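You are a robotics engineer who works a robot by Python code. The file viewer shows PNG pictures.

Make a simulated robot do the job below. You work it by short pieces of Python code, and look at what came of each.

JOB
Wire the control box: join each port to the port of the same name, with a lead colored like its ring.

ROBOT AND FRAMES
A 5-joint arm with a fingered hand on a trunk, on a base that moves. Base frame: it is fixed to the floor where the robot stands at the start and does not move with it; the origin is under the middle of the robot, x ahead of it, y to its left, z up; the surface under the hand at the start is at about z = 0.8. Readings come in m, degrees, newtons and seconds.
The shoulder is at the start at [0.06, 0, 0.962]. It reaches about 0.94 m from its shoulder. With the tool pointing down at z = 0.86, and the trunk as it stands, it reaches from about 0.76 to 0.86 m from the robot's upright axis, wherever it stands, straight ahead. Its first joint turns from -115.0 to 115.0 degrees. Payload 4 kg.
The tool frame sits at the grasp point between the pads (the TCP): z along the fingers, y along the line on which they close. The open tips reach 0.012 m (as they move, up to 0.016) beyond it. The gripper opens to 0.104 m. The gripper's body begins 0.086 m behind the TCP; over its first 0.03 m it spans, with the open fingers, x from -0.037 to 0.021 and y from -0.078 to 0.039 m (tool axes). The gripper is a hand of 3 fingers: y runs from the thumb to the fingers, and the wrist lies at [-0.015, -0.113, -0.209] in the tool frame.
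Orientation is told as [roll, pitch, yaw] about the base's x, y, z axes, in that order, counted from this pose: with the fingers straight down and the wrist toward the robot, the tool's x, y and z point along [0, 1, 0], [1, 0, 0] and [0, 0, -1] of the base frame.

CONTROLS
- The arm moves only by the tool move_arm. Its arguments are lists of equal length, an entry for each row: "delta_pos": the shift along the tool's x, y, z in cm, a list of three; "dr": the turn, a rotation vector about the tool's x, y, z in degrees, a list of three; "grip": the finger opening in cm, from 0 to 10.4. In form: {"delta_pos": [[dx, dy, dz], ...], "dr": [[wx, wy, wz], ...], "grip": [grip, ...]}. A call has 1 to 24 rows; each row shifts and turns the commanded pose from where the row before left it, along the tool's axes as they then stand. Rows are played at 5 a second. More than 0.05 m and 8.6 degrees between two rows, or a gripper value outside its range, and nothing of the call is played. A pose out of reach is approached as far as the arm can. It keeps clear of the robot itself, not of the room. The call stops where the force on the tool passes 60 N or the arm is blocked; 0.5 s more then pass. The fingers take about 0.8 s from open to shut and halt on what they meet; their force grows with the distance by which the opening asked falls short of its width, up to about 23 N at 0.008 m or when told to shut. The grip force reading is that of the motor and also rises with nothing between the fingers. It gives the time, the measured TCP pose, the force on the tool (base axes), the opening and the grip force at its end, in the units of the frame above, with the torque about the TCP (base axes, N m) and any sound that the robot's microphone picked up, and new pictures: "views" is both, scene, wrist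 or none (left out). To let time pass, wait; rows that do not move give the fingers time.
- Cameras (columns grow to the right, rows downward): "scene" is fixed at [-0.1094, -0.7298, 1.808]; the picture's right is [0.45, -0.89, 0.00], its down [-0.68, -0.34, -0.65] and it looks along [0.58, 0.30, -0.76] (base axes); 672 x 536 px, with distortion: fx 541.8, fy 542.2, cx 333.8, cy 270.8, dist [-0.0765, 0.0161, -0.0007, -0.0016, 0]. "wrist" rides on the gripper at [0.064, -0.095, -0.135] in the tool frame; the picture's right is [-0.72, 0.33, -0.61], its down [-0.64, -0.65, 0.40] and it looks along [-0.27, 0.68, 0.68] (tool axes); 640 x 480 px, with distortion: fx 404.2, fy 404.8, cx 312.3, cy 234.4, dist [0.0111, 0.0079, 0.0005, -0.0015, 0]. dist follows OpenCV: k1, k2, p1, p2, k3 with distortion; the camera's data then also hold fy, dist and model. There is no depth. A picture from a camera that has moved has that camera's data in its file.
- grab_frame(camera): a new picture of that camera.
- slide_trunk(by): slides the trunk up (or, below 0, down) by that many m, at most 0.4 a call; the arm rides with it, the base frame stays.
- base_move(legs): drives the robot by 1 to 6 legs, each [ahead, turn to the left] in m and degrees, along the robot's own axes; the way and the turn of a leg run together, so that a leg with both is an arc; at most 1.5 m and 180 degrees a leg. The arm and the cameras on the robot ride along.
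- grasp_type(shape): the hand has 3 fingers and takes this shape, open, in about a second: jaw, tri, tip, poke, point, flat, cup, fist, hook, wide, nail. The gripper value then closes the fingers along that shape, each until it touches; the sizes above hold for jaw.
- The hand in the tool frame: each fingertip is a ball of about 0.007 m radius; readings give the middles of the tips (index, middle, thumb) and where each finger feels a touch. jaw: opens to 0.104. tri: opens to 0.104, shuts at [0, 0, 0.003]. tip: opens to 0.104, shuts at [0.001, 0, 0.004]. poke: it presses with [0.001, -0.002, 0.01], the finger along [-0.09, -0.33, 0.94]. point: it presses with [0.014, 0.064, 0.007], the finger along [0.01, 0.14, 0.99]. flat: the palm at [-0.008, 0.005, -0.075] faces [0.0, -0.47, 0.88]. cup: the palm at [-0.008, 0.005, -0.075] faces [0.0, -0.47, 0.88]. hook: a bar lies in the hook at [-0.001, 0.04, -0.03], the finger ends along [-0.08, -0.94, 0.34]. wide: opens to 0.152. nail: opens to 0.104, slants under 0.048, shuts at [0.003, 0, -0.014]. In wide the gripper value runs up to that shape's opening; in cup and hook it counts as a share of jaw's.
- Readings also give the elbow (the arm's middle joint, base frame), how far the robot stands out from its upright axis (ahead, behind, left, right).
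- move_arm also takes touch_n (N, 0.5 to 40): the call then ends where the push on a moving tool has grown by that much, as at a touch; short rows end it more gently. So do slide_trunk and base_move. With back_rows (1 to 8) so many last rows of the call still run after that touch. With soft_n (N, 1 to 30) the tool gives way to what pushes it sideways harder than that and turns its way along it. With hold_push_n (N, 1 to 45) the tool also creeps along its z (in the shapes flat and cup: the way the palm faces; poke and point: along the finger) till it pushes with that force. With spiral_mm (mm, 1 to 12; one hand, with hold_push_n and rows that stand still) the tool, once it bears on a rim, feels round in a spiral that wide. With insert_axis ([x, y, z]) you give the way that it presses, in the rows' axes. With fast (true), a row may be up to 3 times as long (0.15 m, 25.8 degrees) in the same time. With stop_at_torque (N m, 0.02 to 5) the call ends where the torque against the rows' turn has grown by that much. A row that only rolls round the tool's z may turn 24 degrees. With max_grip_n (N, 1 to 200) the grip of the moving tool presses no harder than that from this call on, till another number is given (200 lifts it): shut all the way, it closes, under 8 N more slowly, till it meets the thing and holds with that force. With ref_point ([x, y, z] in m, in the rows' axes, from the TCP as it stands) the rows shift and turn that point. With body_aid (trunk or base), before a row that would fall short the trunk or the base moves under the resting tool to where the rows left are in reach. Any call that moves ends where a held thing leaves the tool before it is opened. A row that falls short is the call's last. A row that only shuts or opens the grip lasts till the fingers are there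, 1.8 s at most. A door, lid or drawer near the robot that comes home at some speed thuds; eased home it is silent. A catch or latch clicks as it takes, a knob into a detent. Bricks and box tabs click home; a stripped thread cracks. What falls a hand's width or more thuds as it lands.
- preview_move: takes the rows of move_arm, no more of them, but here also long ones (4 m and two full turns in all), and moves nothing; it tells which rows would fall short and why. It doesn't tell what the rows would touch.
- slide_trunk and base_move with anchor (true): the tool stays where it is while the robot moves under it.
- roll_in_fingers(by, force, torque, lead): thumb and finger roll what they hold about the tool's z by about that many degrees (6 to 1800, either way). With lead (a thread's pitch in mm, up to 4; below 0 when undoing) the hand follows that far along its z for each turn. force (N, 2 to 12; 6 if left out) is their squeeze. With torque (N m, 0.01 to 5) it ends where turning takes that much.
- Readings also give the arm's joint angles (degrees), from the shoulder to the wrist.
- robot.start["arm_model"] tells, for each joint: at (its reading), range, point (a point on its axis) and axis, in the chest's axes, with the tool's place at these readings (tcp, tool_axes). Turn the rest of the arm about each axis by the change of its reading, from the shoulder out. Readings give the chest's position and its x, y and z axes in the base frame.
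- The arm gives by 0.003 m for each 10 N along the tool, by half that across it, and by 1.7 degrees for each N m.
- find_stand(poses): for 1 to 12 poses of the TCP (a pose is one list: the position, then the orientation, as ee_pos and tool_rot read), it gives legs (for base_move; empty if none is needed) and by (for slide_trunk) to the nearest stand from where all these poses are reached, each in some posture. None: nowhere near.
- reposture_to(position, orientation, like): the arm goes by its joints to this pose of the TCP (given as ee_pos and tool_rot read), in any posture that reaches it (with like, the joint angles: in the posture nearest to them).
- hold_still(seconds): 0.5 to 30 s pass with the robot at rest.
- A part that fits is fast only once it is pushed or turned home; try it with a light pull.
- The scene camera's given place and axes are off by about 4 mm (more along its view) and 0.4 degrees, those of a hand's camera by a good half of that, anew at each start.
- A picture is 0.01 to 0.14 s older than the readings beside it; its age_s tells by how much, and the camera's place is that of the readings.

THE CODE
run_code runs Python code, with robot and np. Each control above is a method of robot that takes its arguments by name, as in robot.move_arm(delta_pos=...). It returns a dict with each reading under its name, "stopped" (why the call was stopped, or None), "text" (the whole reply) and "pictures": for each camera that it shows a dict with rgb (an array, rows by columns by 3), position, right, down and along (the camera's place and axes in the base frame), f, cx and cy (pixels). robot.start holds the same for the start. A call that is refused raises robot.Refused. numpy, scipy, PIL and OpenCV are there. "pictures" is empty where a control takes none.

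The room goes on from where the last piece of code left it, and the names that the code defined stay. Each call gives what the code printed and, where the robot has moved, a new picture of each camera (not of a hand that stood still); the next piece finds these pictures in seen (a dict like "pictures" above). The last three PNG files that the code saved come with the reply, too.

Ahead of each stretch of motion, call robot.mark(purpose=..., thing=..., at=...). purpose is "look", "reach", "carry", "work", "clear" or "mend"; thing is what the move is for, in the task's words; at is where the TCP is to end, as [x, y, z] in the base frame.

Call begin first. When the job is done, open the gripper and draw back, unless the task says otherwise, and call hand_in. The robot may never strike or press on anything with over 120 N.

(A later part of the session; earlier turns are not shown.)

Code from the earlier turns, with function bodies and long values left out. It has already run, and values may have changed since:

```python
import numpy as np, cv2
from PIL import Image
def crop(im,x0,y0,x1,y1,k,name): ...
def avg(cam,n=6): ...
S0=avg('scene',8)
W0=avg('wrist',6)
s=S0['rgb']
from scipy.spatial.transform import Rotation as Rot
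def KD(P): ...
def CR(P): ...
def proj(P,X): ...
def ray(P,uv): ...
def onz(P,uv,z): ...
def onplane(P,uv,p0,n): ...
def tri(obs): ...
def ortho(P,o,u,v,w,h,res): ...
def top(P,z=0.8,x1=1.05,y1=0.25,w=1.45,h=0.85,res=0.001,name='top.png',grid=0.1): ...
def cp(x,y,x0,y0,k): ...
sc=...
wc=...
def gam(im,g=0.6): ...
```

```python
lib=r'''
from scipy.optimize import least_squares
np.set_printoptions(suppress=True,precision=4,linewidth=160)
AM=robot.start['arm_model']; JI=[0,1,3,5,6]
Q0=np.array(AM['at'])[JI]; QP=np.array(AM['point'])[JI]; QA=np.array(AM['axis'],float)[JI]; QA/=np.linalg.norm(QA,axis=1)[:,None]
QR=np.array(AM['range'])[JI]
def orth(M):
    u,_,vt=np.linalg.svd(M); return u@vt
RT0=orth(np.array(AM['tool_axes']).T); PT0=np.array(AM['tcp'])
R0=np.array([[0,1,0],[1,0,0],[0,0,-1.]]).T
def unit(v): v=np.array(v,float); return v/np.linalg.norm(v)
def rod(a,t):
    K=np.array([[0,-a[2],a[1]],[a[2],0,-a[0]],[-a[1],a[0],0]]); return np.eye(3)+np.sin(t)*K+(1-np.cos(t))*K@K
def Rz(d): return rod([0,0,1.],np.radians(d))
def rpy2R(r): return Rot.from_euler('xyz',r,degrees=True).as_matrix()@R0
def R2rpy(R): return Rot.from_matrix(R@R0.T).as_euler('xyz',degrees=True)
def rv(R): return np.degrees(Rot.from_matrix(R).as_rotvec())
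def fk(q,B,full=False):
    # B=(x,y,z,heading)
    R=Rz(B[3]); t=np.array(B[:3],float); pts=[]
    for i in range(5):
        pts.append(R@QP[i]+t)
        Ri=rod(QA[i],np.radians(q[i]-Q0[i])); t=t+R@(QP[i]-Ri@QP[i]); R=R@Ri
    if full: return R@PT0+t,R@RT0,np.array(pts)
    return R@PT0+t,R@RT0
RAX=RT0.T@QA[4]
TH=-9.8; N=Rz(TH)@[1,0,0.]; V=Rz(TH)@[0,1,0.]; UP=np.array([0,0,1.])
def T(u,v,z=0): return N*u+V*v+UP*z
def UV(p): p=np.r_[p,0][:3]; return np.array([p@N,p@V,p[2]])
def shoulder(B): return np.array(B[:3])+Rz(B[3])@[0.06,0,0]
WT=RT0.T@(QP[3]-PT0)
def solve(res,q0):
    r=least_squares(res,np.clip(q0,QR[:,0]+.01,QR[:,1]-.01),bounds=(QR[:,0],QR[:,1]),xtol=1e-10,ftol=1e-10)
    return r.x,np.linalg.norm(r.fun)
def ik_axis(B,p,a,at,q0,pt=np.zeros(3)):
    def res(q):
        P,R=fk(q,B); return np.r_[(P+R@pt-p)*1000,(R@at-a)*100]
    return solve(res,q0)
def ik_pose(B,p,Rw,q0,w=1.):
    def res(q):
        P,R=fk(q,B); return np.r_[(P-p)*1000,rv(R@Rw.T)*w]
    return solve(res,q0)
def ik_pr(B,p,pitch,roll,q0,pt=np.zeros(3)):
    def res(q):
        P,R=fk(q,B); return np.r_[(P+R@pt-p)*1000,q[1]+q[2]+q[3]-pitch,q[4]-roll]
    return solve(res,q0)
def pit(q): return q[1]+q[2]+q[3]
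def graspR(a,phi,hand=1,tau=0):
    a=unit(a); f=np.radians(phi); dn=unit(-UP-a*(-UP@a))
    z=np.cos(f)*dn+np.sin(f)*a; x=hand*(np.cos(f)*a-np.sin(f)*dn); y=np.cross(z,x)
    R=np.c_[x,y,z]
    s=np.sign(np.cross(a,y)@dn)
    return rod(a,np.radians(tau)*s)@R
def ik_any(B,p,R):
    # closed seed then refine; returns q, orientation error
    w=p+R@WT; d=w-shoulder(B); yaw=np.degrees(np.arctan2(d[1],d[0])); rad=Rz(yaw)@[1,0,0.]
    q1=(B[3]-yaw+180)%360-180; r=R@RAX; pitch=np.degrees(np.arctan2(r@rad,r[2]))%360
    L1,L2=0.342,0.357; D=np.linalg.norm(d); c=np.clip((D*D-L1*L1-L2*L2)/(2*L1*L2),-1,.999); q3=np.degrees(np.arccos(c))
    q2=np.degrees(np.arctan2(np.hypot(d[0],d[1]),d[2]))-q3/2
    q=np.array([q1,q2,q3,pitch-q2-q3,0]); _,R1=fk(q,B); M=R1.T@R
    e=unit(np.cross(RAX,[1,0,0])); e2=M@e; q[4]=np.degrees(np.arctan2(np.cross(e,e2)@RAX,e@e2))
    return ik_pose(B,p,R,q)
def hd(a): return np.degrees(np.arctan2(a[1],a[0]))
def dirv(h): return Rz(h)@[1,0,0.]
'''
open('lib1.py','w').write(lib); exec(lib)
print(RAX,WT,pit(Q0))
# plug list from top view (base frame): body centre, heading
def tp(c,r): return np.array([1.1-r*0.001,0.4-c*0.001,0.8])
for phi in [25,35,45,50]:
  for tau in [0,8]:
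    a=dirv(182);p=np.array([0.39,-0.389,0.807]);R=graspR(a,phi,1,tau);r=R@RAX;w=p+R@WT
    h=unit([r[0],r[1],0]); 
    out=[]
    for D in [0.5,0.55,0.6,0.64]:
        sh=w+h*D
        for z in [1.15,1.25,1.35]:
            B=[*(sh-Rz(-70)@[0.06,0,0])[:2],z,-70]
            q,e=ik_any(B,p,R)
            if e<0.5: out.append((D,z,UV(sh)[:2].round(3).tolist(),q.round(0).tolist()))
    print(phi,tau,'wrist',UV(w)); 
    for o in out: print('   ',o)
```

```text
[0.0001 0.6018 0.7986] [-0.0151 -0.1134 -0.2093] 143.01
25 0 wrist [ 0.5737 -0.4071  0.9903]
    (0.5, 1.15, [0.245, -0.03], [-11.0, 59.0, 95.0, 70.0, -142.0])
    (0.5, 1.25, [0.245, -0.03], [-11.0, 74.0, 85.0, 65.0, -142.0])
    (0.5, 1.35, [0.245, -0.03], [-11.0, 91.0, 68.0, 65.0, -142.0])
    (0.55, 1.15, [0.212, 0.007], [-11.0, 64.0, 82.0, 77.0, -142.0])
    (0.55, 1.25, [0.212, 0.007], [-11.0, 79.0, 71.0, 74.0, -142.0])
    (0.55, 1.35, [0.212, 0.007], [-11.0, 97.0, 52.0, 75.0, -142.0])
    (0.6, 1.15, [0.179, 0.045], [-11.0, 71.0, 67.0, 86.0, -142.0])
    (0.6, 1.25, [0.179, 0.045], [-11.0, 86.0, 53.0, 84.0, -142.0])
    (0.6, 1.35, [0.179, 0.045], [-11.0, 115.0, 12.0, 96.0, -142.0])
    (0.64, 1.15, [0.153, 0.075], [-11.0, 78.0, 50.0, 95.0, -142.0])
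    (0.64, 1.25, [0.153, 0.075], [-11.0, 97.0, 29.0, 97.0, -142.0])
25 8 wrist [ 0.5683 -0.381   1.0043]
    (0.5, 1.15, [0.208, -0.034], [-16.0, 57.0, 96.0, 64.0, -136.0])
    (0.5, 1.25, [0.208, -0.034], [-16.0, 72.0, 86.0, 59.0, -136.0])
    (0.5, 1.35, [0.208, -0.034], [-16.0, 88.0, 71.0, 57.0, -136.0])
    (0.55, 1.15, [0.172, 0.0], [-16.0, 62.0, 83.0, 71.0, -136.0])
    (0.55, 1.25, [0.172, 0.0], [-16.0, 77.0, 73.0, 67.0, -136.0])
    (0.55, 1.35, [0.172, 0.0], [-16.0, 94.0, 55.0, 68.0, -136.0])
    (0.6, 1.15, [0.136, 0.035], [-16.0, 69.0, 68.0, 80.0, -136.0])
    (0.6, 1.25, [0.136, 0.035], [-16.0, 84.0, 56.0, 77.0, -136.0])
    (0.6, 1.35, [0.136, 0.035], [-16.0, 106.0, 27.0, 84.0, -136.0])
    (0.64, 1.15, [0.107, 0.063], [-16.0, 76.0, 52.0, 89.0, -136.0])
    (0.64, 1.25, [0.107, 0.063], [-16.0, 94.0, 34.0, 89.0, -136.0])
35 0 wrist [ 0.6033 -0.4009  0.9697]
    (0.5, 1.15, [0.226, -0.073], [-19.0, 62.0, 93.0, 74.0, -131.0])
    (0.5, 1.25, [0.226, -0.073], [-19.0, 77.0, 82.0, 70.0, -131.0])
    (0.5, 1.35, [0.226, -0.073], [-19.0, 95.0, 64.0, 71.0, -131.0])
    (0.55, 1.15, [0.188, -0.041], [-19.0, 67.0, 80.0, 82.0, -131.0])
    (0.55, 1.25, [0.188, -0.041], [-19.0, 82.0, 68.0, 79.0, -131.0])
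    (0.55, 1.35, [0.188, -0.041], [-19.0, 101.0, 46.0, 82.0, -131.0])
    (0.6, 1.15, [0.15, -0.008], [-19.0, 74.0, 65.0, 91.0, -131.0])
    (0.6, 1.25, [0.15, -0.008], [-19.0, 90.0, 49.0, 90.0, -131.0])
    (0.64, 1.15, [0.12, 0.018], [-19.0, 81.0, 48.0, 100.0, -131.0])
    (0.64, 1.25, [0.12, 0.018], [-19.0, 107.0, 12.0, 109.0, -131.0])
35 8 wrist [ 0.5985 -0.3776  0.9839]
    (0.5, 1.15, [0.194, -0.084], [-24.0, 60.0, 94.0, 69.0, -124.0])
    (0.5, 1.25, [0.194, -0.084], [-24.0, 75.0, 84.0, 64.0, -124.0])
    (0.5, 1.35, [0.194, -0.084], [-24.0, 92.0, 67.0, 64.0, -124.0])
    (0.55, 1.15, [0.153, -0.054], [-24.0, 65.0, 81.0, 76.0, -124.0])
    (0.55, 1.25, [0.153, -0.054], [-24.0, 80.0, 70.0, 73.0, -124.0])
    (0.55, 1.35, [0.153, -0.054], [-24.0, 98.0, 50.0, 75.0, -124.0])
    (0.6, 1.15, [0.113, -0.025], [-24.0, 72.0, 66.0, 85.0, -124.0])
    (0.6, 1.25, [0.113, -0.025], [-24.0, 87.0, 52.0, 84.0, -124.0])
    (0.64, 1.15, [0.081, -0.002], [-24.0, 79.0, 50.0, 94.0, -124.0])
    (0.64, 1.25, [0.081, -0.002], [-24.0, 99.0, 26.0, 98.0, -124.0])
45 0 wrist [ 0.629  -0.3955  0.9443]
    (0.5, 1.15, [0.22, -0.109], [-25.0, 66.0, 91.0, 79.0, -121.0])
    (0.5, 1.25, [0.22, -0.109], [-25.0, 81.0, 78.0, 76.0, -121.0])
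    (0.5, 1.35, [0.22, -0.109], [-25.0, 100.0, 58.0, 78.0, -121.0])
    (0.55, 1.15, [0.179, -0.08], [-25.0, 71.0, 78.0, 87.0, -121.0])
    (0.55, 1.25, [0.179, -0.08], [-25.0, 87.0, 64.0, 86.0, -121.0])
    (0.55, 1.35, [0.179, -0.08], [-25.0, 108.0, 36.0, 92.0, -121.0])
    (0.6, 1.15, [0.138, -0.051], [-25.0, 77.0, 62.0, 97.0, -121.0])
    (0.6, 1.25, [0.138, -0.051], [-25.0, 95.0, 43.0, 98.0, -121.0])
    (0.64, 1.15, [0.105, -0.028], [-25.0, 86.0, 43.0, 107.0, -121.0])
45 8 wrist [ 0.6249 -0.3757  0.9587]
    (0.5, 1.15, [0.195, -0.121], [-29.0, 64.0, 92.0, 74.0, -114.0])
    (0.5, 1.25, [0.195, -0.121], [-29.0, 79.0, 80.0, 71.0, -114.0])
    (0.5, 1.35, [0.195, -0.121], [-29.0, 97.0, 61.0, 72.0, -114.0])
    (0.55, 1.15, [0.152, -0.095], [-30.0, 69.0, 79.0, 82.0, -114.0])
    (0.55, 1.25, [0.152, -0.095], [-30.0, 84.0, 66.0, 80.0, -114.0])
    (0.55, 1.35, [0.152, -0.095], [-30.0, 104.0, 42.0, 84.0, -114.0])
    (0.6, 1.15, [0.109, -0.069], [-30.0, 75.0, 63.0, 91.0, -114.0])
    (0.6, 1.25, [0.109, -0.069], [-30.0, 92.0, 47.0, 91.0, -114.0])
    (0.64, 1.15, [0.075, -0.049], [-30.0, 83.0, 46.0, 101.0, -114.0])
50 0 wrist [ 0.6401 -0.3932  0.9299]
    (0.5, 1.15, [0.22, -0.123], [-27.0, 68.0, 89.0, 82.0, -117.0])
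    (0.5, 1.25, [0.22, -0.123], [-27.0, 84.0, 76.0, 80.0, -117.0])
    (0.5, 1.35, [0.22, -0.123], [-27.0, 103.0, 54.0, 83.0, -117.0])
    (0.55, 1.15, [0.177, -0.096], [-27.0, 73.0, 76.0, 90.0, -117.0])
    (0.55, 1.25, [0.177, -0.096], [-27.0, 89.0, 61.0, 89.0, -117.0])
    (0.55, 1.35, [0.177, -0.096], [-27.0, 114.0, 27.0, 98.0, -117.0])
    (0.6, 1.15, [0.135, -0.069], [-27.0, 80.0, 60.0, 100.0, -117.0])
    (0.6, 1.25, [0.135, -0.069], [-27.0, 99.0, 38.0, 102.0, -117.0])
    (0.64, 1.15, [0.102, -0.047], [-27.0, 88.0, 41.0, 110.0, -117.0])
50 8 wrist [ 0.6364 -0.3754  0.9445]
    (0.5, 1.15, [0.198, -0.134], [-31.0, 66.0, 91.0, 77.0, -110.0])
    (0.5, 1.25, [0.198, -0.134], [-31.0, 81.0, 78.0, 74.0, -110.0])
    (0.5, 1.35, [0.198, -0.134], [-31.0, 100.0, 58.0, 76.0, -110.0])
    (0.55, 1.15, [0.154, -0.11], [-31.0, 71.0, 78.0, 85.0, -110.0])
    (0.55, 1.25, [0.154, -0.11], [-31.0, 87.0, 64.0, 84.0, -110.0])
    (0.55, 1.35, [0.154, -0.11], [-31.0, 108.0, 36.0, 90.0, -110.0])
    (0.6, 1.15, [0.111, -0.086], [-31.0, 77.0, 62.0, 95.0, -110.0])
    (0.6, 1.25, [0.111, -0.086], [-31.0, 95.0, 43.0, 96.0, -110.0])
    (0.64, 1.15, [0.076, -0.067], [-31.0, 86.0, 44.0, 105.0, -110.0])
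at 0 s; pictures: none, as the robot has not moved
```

```python
robot.mark(purpose="reach",thing="black lead for TRIM, first plug",at=[0.39,-0.389,0.81])
r=robot.grasp_type(shape='tip'); print(r['text'])
r=robot.slide_trunk(by=0.18,anchor=True); print(r['text'])
W1=avg('wrist',3)
r=robot.base_move(legs=[[0.085,0]]); print(r['text'])
```

```text
time: 0.9
ee_pos: [0.5858, -0.3347, 1.2033]
tool_rot: [0.2, 0.1, -34.2]
force: [-0.8, -0.5, 0.0]
moment: [0.02, 0.0, 0.02]
gripper_width: 0.1028
finger_force: 0.1
shape: tip
fingertips: [[0.0002, 0.057, 0.0031], [-0.0089, -0.0038, -0.0427], [-0.0003, -0.0592, 0.0027]]
joint angles: [34.0, 28.9, 0.0, 38.4, 0.0, 75.6, 0.3]
elbow: [0.2251, -0.1087, 1.2419]
trunk travel left (down, up): [-0.475, 0.515]
robot x, y, heading: [-0.0016, -0.0029, -0.0]
stands out: [0.645, 0.286, 0.326, 0.379]
chest position: [-0.0009, -0.0011, 0.9631]
chest axes: [[1.0, 0.0, 0.0], [0.0, 1.0, 0.0], [0.0, 0.0, 1.0]]
time: 4.2
ee_pos: [0.5847, -0.3361, 1.2025]
tool_rot: [0.2, 0.1, -34.2]
force: [-0.2, 0.9, -0.3]
moment: [-0.04, 0.02, -0.01]
gripper_width: 0.1038
finger_force: 0.1
shape: tip
fingertips: [[0.0005, 0.0575, 0.0021], [-0.0092, -0.0032, -0.0474], [-0.0008, -0.0603, 0.0017]]
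joint angles: [34.0, 20.7, 0.0, 81.0, 0.0, 41.3, 0.3]
elbow: [0.1896, -0.0863, 1.4471]
trunk travel left (down, up): [-0.655, 0.335]
robot x, y, heading: [-0.0016, -0.0029, -0.0]
stands out: [0.645, 0.286, 0.326, 0.379]
chest position: [0.0003, 0.0018, 1.1429]
chest axes: [[1.0, 0.0, 0.0], [0.0, 1.0, 0.0], [0.0, 0.0, 1.0]]
time: 5.7
ee_pos: [0.673, -0.3351, 1.2028]
tool_rot: [0.2, 0.1, -34.2]
force: [-0.8, 0.0, 0.3]
moment: [0.02, -0.02, 0.02]
gripper_width: 0.1038
finger_force: 0.1
shape: tip
fingertips: [[0.0005, 0.0575, 0.0021], [-0.0092, -0.0032, -0.0474], [-0.0008, -0.0603, 0.0017]]
joint angles: [34.0, 20.7, 0.0, 80.9, 0.0, 41.4, 0.3]
elbow: [0.2786, -0.0887, 1.448]
trunk travel left (down, up): [-0.655, 0.335]
robot x, y, heading: [0.0898, 0.0026, 0.0]
stands out: [0.645, 0.286, 0.326, 0.379]
chest position: [0.0886, 0.0004, 1.1424]
chest axes: [[1.0, 0.0, 0.0005], [0.0, 1.0, 0.0], [-0.0005, 0.0, 1.0]]
at 6 s; pictures: scene, wrist
```

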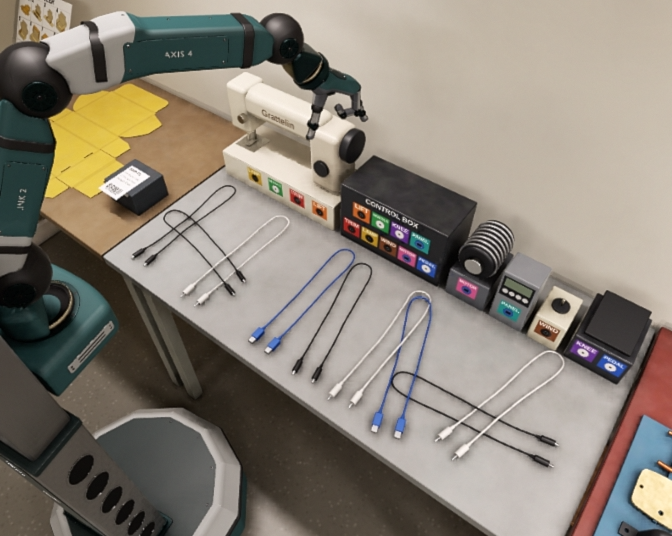

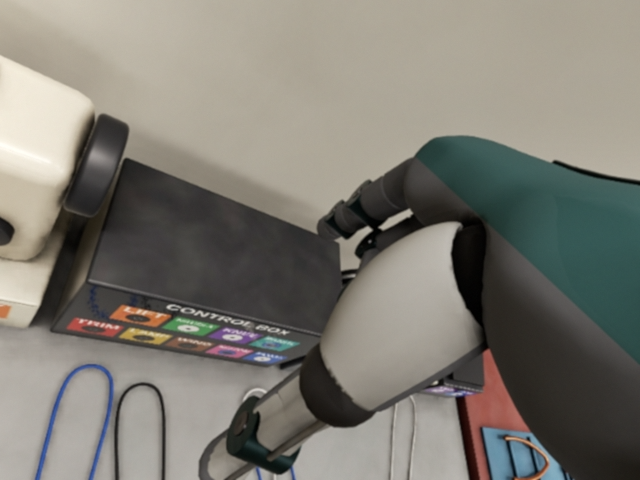

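```python
lib=r'''
class ST: r=None; chest=[]; heads=[]; grip=10.4; log=[]; base0=None
def upd(r,newbase=False):
    if newbase: ST.chest=[]; ST.heads=[]
    ST.r=r; ST.log.append({k:v for k,v in r.items() if k!='pictures'})
    q=np.array(r['joint angles'])[JI]; ax=r['chest axes'][0]; h=hd(ax)
    c=np.array(r['chest position'],float); tz=r['trunk travel left (down, up)'][0]
    key=tuple(c)
    if not ST.chest or ST.chest[-1][0]!=key:
        ST.chest.append((key,c[0],c[1],c[2]+tz)); ST.heads.append(h)
    m=np.mean([x[1:] for x in ST.chest],0)
    ST.B=np.array([m[0],m[1],m[2]-tz,np.mean(ST.heads)]); ST.q=q
    ST.p=np.array(r['ee_pos']); ST.R=rpy2R(r['tool_rot'])
    return r
def brief(r=None):
    r=r or ST.r
    print('t',r['time'],'uvz',UV(r['ee_pos']),'F(uvz)',UV(r['force']).round(1),'M',r['moment'],'w',r['gripper_width'],'ff',r['finger_force'],'q',np.array(r['joint angles'])[JI],'stop:',r['stopped'])
    known=('time:','ee_pos','tool_rot','force:','moment','gripper_width','finger_force','shape','fingertips','joint angles','elbow','trunk travel','robot x','stands out','chest')
    for l in r['text'].split('\n'):
        if not l.startswith(known): print('   |',l)
BOXES=[(0.806,0.96,-0.449,-0.163,0.976),(0.806,0.97,-0.14,0.25,0.888),(0.84,0.96,-0.17,0.25,1.13),(0.80,0.96,-0.57,-0.468,0.98),(0.80,0.93,-0.67,-0.58,0.96),(0.80,0.93,-0.76,-0.68,0.90),(0.80,0.96,-0.915,-0.775,0.905),(1.0,2,-3,3,3),(0.40,1.0,-3,3,0.8)]
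HS=[(WT,0.058),(WT+RAX*0.07,0.047),(np.array([-0.008,-0.045,-0.11]),0.033),(np.array([-0.008,0.005,-0.10]),0.03),(np.array([0.064,-0.095,-0.135]),0.022),(np.array([0,-0.035,-0.05]),0.016),(np.array([-0.005,0.035,-0.05]),0.02)]
def bdist(p):
    u,v,z=UV(p); return min(np.linalg.norm([max(b[0]-u,0,u-b[1]),max(b[2]-v,0,v-b[3]),max(z-b[4],0)]) for b in BOXES)
def clear(q,B):
    P,R,pts=fk(q,B,True); d=[bdist(P+R@c)-r for c,r in HS]
    d+=[bdist(pts[2]+(pts[3]-pts[2])*t)-0.06 for t in (0,.33,.66)]
    return min(d),int(np.argmin(d))
def dense(way,B=None,q0=None,n=14,sm=True):
    # way: list of (p,pitch,roll) ; Bezier-smoothed corners
    B=ST.B if B is None else B; q=ST.q.copy() if q0 is None else np.array(q0)
    X=[np.r_[fk(q,B)[0],pit(q),q[4]]]+[np.r_[w[0],w[1],w[2]] for w in way]
    X=np.array(X)
    if sm:
        for _ in range(3):
            if len(X)<3: break
            Y=[X[0]]
            for i in range(len(X)-1):
                if i>0: Y.append(.75*X[i]+.25*X[i+1])
                if i<len(X)-2: Y.append(.25*X[i]+.75*X[i+1])
            Y.append(X[-1]); X=np.array(Y)
    w=np.array([1/.02]*3+[1/4.,1/4.]); L=np.r_[0,np.cumsum(np.linalg.norm(np.diff(X,axis=0)*w,axis=1)+1e-9)]
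    m=max(3,int(L[-1])+2); qs=[q.copy()]; worst=0
    for s_ in np.linspace(0,L[-1],m)[1:]:
        x=np.array([np.interp(s_,L,X[:,j]) for j in range(5)])
        q,e=ik_pr(B,x[:3],x[3],x[4],q); worst=max(worst,e); qs.append(q)
    if worst>0.5: print('IK worst',worst)
    return np.array(qs)
def resample(qs,B=None,vp=0.04,vr=7.8,ease=True):
    B=ST.B if B is None else B
    F=[fk(q,B) for q in qs]
    c=[max(np.linalg.norm(F[i+1][0]-F[i][0])/vp,np.linalg.norm(rv(F[i][1].T@F[i+1][1]))/vr)+1e-9 for i in range(len(F)-1)]
    L=np.r_[0,np.cumsum(c)]
    n=max(1,int(np.ceil(L[-1]+(1.0 if ease else 0))))
    st=np.ones(n)
    if ease and n>=3: st[0]=.6; st[-1]=.4
    s_=np.cumsum(st)/st.sum()*L[-1]
    return np.array([[np.interp(x,L,qs[:,j]) for j in range(5)] for x in s_])
def torows(poses,start):
    p,R=start; dp=[];dr=[]
    for P,Rn in poses:
        dp.append((R.T@(P-p)*100).round(4).tolist()); dr.append(rv(R.T@Rn).round(4).tolist()); p,R=P,Rn
    return dp,dr
def runq(Q,grip=None,views='none',chunks=None,cb=None,**kw):
    g0=ST.grip; n=len(Q)
    G=[g0]*n if grip is None else (list(grip) if np.ndim(grip) else [float(g0+(grip-g0)*min(1,(i+1)/max(1,min(n,5)))) for i in range(n)])
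    k=int(np.ceil(n/24)); idx=chunks or [int(round(n*(i+1)/k)) for i in range(k)]
    i0=0; B=ST.B.copy()
    for i1 in idx:
        dp,dr=torows([fk(q,B) for q in Q[i0:i1]],fk(ST.q,B))
        r=upd(robot.move_arm(delta_pos=dp,dr=dr,grip=G[i0:i1],views=views,**kw)); ST.grip=G[i1-1]; i0=i1
        if cb: cb(r)
        if r['stopped']: break
    return r
def pathinfo(Q,B=None):
    B=ST.B if B is None else B
    c=[clear(q,B) for q in Q]; i=int(np.argmin([x[0] for x in c]))
    print('rows',len(Q),'min clear %.3f part %d row %d'%(c[i][0],c[i][1],i),'qmin',Q.min(0).round(),'qmax',Q.max(0).round())
def prev(Q):
    dp,dr=torows([fk(q,ST.B) for q in Q[:24]],fk(ST.q,ST.B))
    print(robot.preview_move(delta_pos=dp,dr=dr,grip=[ST.grip]*len(dp))['text'])
def grasp_sol(B,p,a,hand=1,lo=20,hi=52,taus=(0,)):
    best=None
    from scipy.optimize import minimize_scalar
    for tau in taus:
        f=lambda ph: ik_any(B,p,graspR(a,ph,hand,tau))[1]
        ph=minimize_scalar(f,bounds=(lo,hi),method='bounded',options={'xatol':0.05}).x
        q,e=ik_any(B,p,graspR(a,ph,hand,tau))
        if best is None or e<best[0]-0.05: best=(e,ph,tau,q)
    return best
PICS=[]
def wpic(n=3,tag=''):
    P=avg('wrist',n); P['r']=ST.log[-1]; P['B']=ST.B.copy(); P['q']=ST.q.copy(); P['tag']=tag; P['id']=len(PICS); PICS.append(P); return P
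def show(P,c,h,k,name,marks=(),g=1.,w=None):
    w=w or h
    x0=int(round(c[0]-w)); y0=int(round(c[1]-h))
    M=np.array([[k,0,-x0*k+(k-1)/2],[0,k,-y0*k+(k-1)/2]],float)
    im=cv2.warpAffine(P['rgb'],M,(int(2*w*k),int(2*h*k)),flags=cv2.INTER_CUBIC)
    if g!=1: im=gam(im,g)
    im=np.ascontiguousarray(im)
    for m in marks:
        x,y=M@np.r_[m[:2],1]; cv2.drawMarker(im,(int(round(x)),int(round(y))),(255,0,255),cv2.MARKER_CROSS,9,1)
    if name: Image.fromarray(im).save(name); print(name,'origin',x0,y0,'k',k)
    return im
'''
open('lib2.py','w').write(lib); exec(lib)
upd(r,True); W2=wpic(tag='after base')
print(ST.B,fk(ST.q,ST.B)[0]-ST.p,rv(fk(ST.q,ST.B)[1]@ST.R.T))
A=onz(S0,cp(329,622,235,235,5),0.806); Bf=onz(S0,cp(297,677,235,235,5),0.806); print(A,Bf,hd(Bf-A))
A2=onz(S0,cp(427,660,235,235,5),0.806); Bf2=onz(S0,cp(397,717,235,235,5),0.806); print(A2,Bf2,hd(Bf2-A2))
pg=(A+Bf)/2; a=dirv(182)
sol=grasp_sol(ST.B,pg,a); print(sol)
qg=sol[3]
Q=resample(dense([(pg+[0.03,0,0.17],pit(qg)-12,qg[4]+15),(pg+[0,0,0.05],pit(qg),qg[4])])); pathinfo(Q); prev(Q)
```

```text
[0.0886 0.0004 1.1424 0.    ] [ 0.0009 -0.0004  0.0001] [-0.0788 -0.0803 -0.0432]
[ 0.4033 -0.3891  0.806 ] [ 0.3736 -0.3902  0.806 ] -177.84759247725827
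[ 0.4058 -0.4353  0.806 ] [ 0.3759 -0.4369  0.806 ] -176.87433983936168
(np.float64(0.005208258308937522), np.float64(30.57089792285382), 0, array([  53.9652,   74.2886,   59.8397,   92.4459, -135.5233]))
rows 20 min clear 0.077 part 6 row 19 qmin [  34.   21.   64.   44. -136.] qmax [54. 68. 80. 95. -4.]
every row is in reach
fingertips at the last pose, as now bent (base frame): [[0.384, -0.332, 0.854], [0.42, -0.392, 0.891], [0.389, -0.45, 0.854]]
at 6 s; pictures: scene, wrist
```

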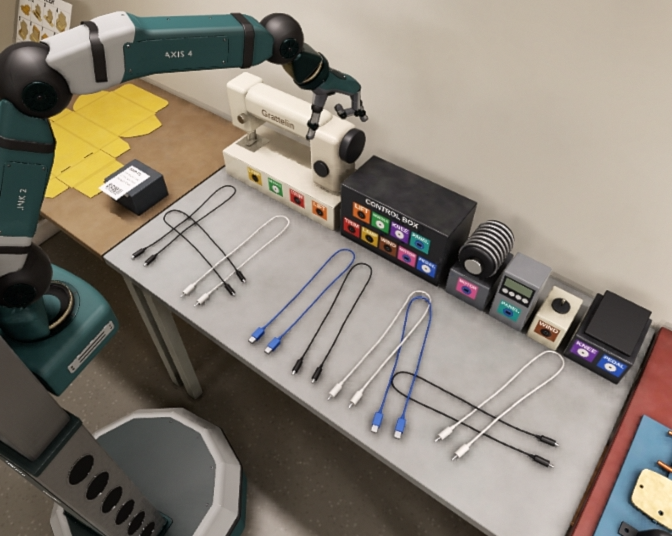

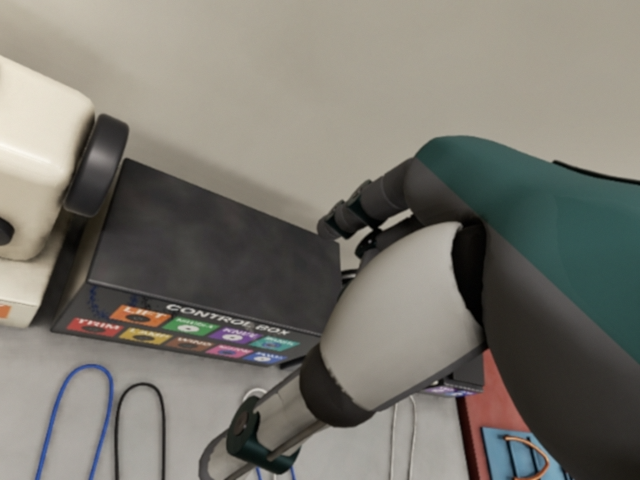

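```python
def cb(r): brief(r); wpic(tag='reach1')
runq(Q,grip=3.0,chunks=[10,20],cb=cb)
print(ST.r['fingertips'], fk(Q[-1],ST.B)[0]-ST.p, Q[-1]-ST.q)
Image.fromarray(PICS[-2]['rgb']).save('a.png')
P=PICS[-1]
show(P,proj(P,pg)[0],110,4,'b.png',marks=proj(P,[A,Bf,A2,Bf2]),w=140);
```

```text
t 8.2 uvz [ 0.5821 -0.2708  1.0718] F(uvz) [-0.7 -0.   0.8] M [0.02, 0.02, -0.02] w 0.0273 ff 0.0 q [ 41.   35.1  76.1  72.9 -69. ] stop: None
   | joints allow a turn about the tool's z of: [0.0, 0.0]
t 11.1 uvz [ 0.4495 -0.3194  0.8528] F(uvz) [-0.2  0.2  0.1] M [-0.02, 0.0, 0.02] w 0.0273 ff 0.1 q [  53.8   68.2   63.4   94.8 -135.1] stop: None
   | joints allow a turn about the tool's z of: [0.0, 0.0]
[[0.0003, 0.0208, 0.0038], [-0.0092, -0.0032, -0.0474], [0.0002, -0.0233, 0.0032]] [0.0001 0.0016 0.0032] [ 0.1651 -0.5287  0.7321 -0.0292 -0.4233]
b.png origin 143 250 k 4
at 11 s; pictures: scene, wrist, a.png, b.png
```

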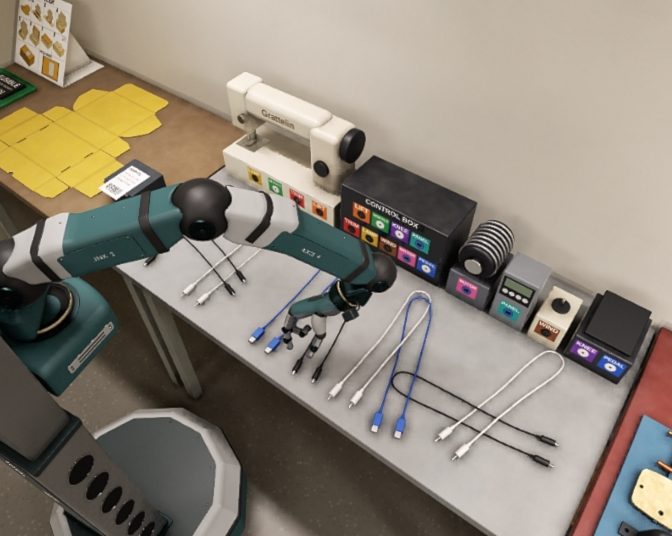

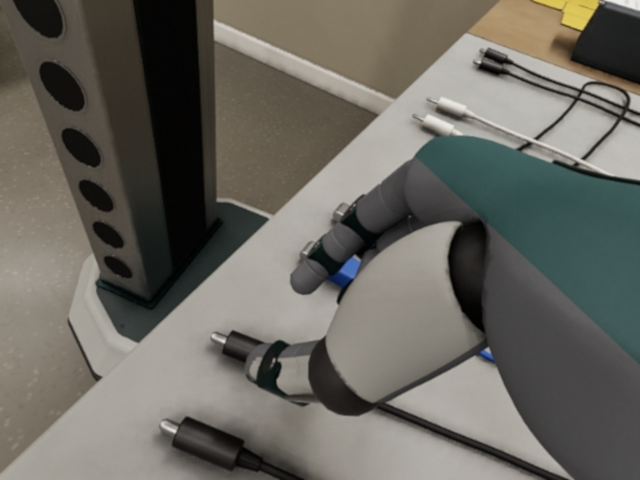

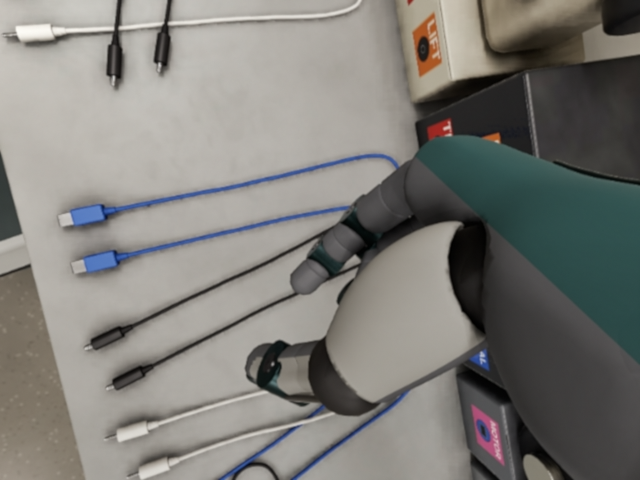

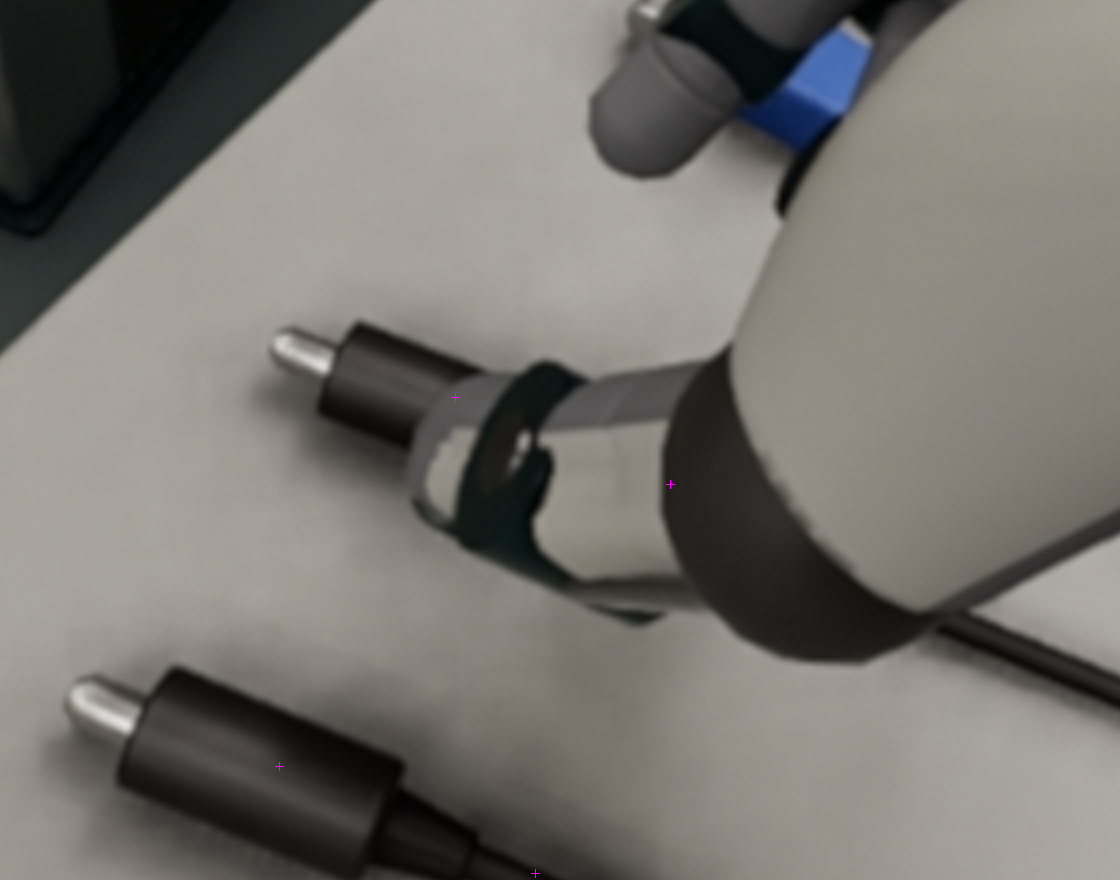

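```python
print(fk(ST.q,ST.B)[0]-ST.p, rv(fk(ST.q,ST.B)[1]@ST.R.T),ST.B, ST.r['text'])
P=PICS[1]
show(P,(120,340),150,4,'a.png',w=100);
show(P,(100,50),55,6,'b.png',w=105);
show(PICS[2],(500,85),65,8,'c.png',w=95);
```

```text
[0.0022 0.0007 0.0009] [-0.0161 -0.0707 -0.0216] [0.0888 0.0003 1.1424 0.    ] time: 11.1
ee_pos: [0.3886, -0.3913, 0.8528]
tool_rot: [30.8, 0.3, 91.9]
force: [-0.2, 0.2, 0.1]
moment: [-0.02, 0.0, 0.02]
gripper_width: 0.0273
finger_force: 0.1
shape: tip
fingertips: [[0.0003, 0.0208, 0.0038], [-0.0092, -0.0032, -0.0474], [0.0002, -0.0233, 0.0032]]
joint angles: [53.8, 68.2, 0.0, 63.4, 0.0, 94.8, -135.1]
elbow: [0.3436, -0.2677, 1.2322]
joints allow a turn about the tool's z of: [0.0, 0.0]
trunk travel left (down, up): [-0.655, 0.335]
robot x, y, heading: [0.0897, 0.0026, 0.0]
stands out: [0.488, 0.286, 0.326, 0.566]
chest position: [0.0891, 0.0003, 1.1424]
chest axes: [[1.0, -0.0001, -0.0001], [0.0001, 1.0, 0.0001], [0.0001, -0.0001, 1.0]]
a.png origin 20 190 k 4
b.png origin -5 -5 k 6
c.png origin 405 20 k 8
at 11 s; pictures: a.png, b.png, c.png
```

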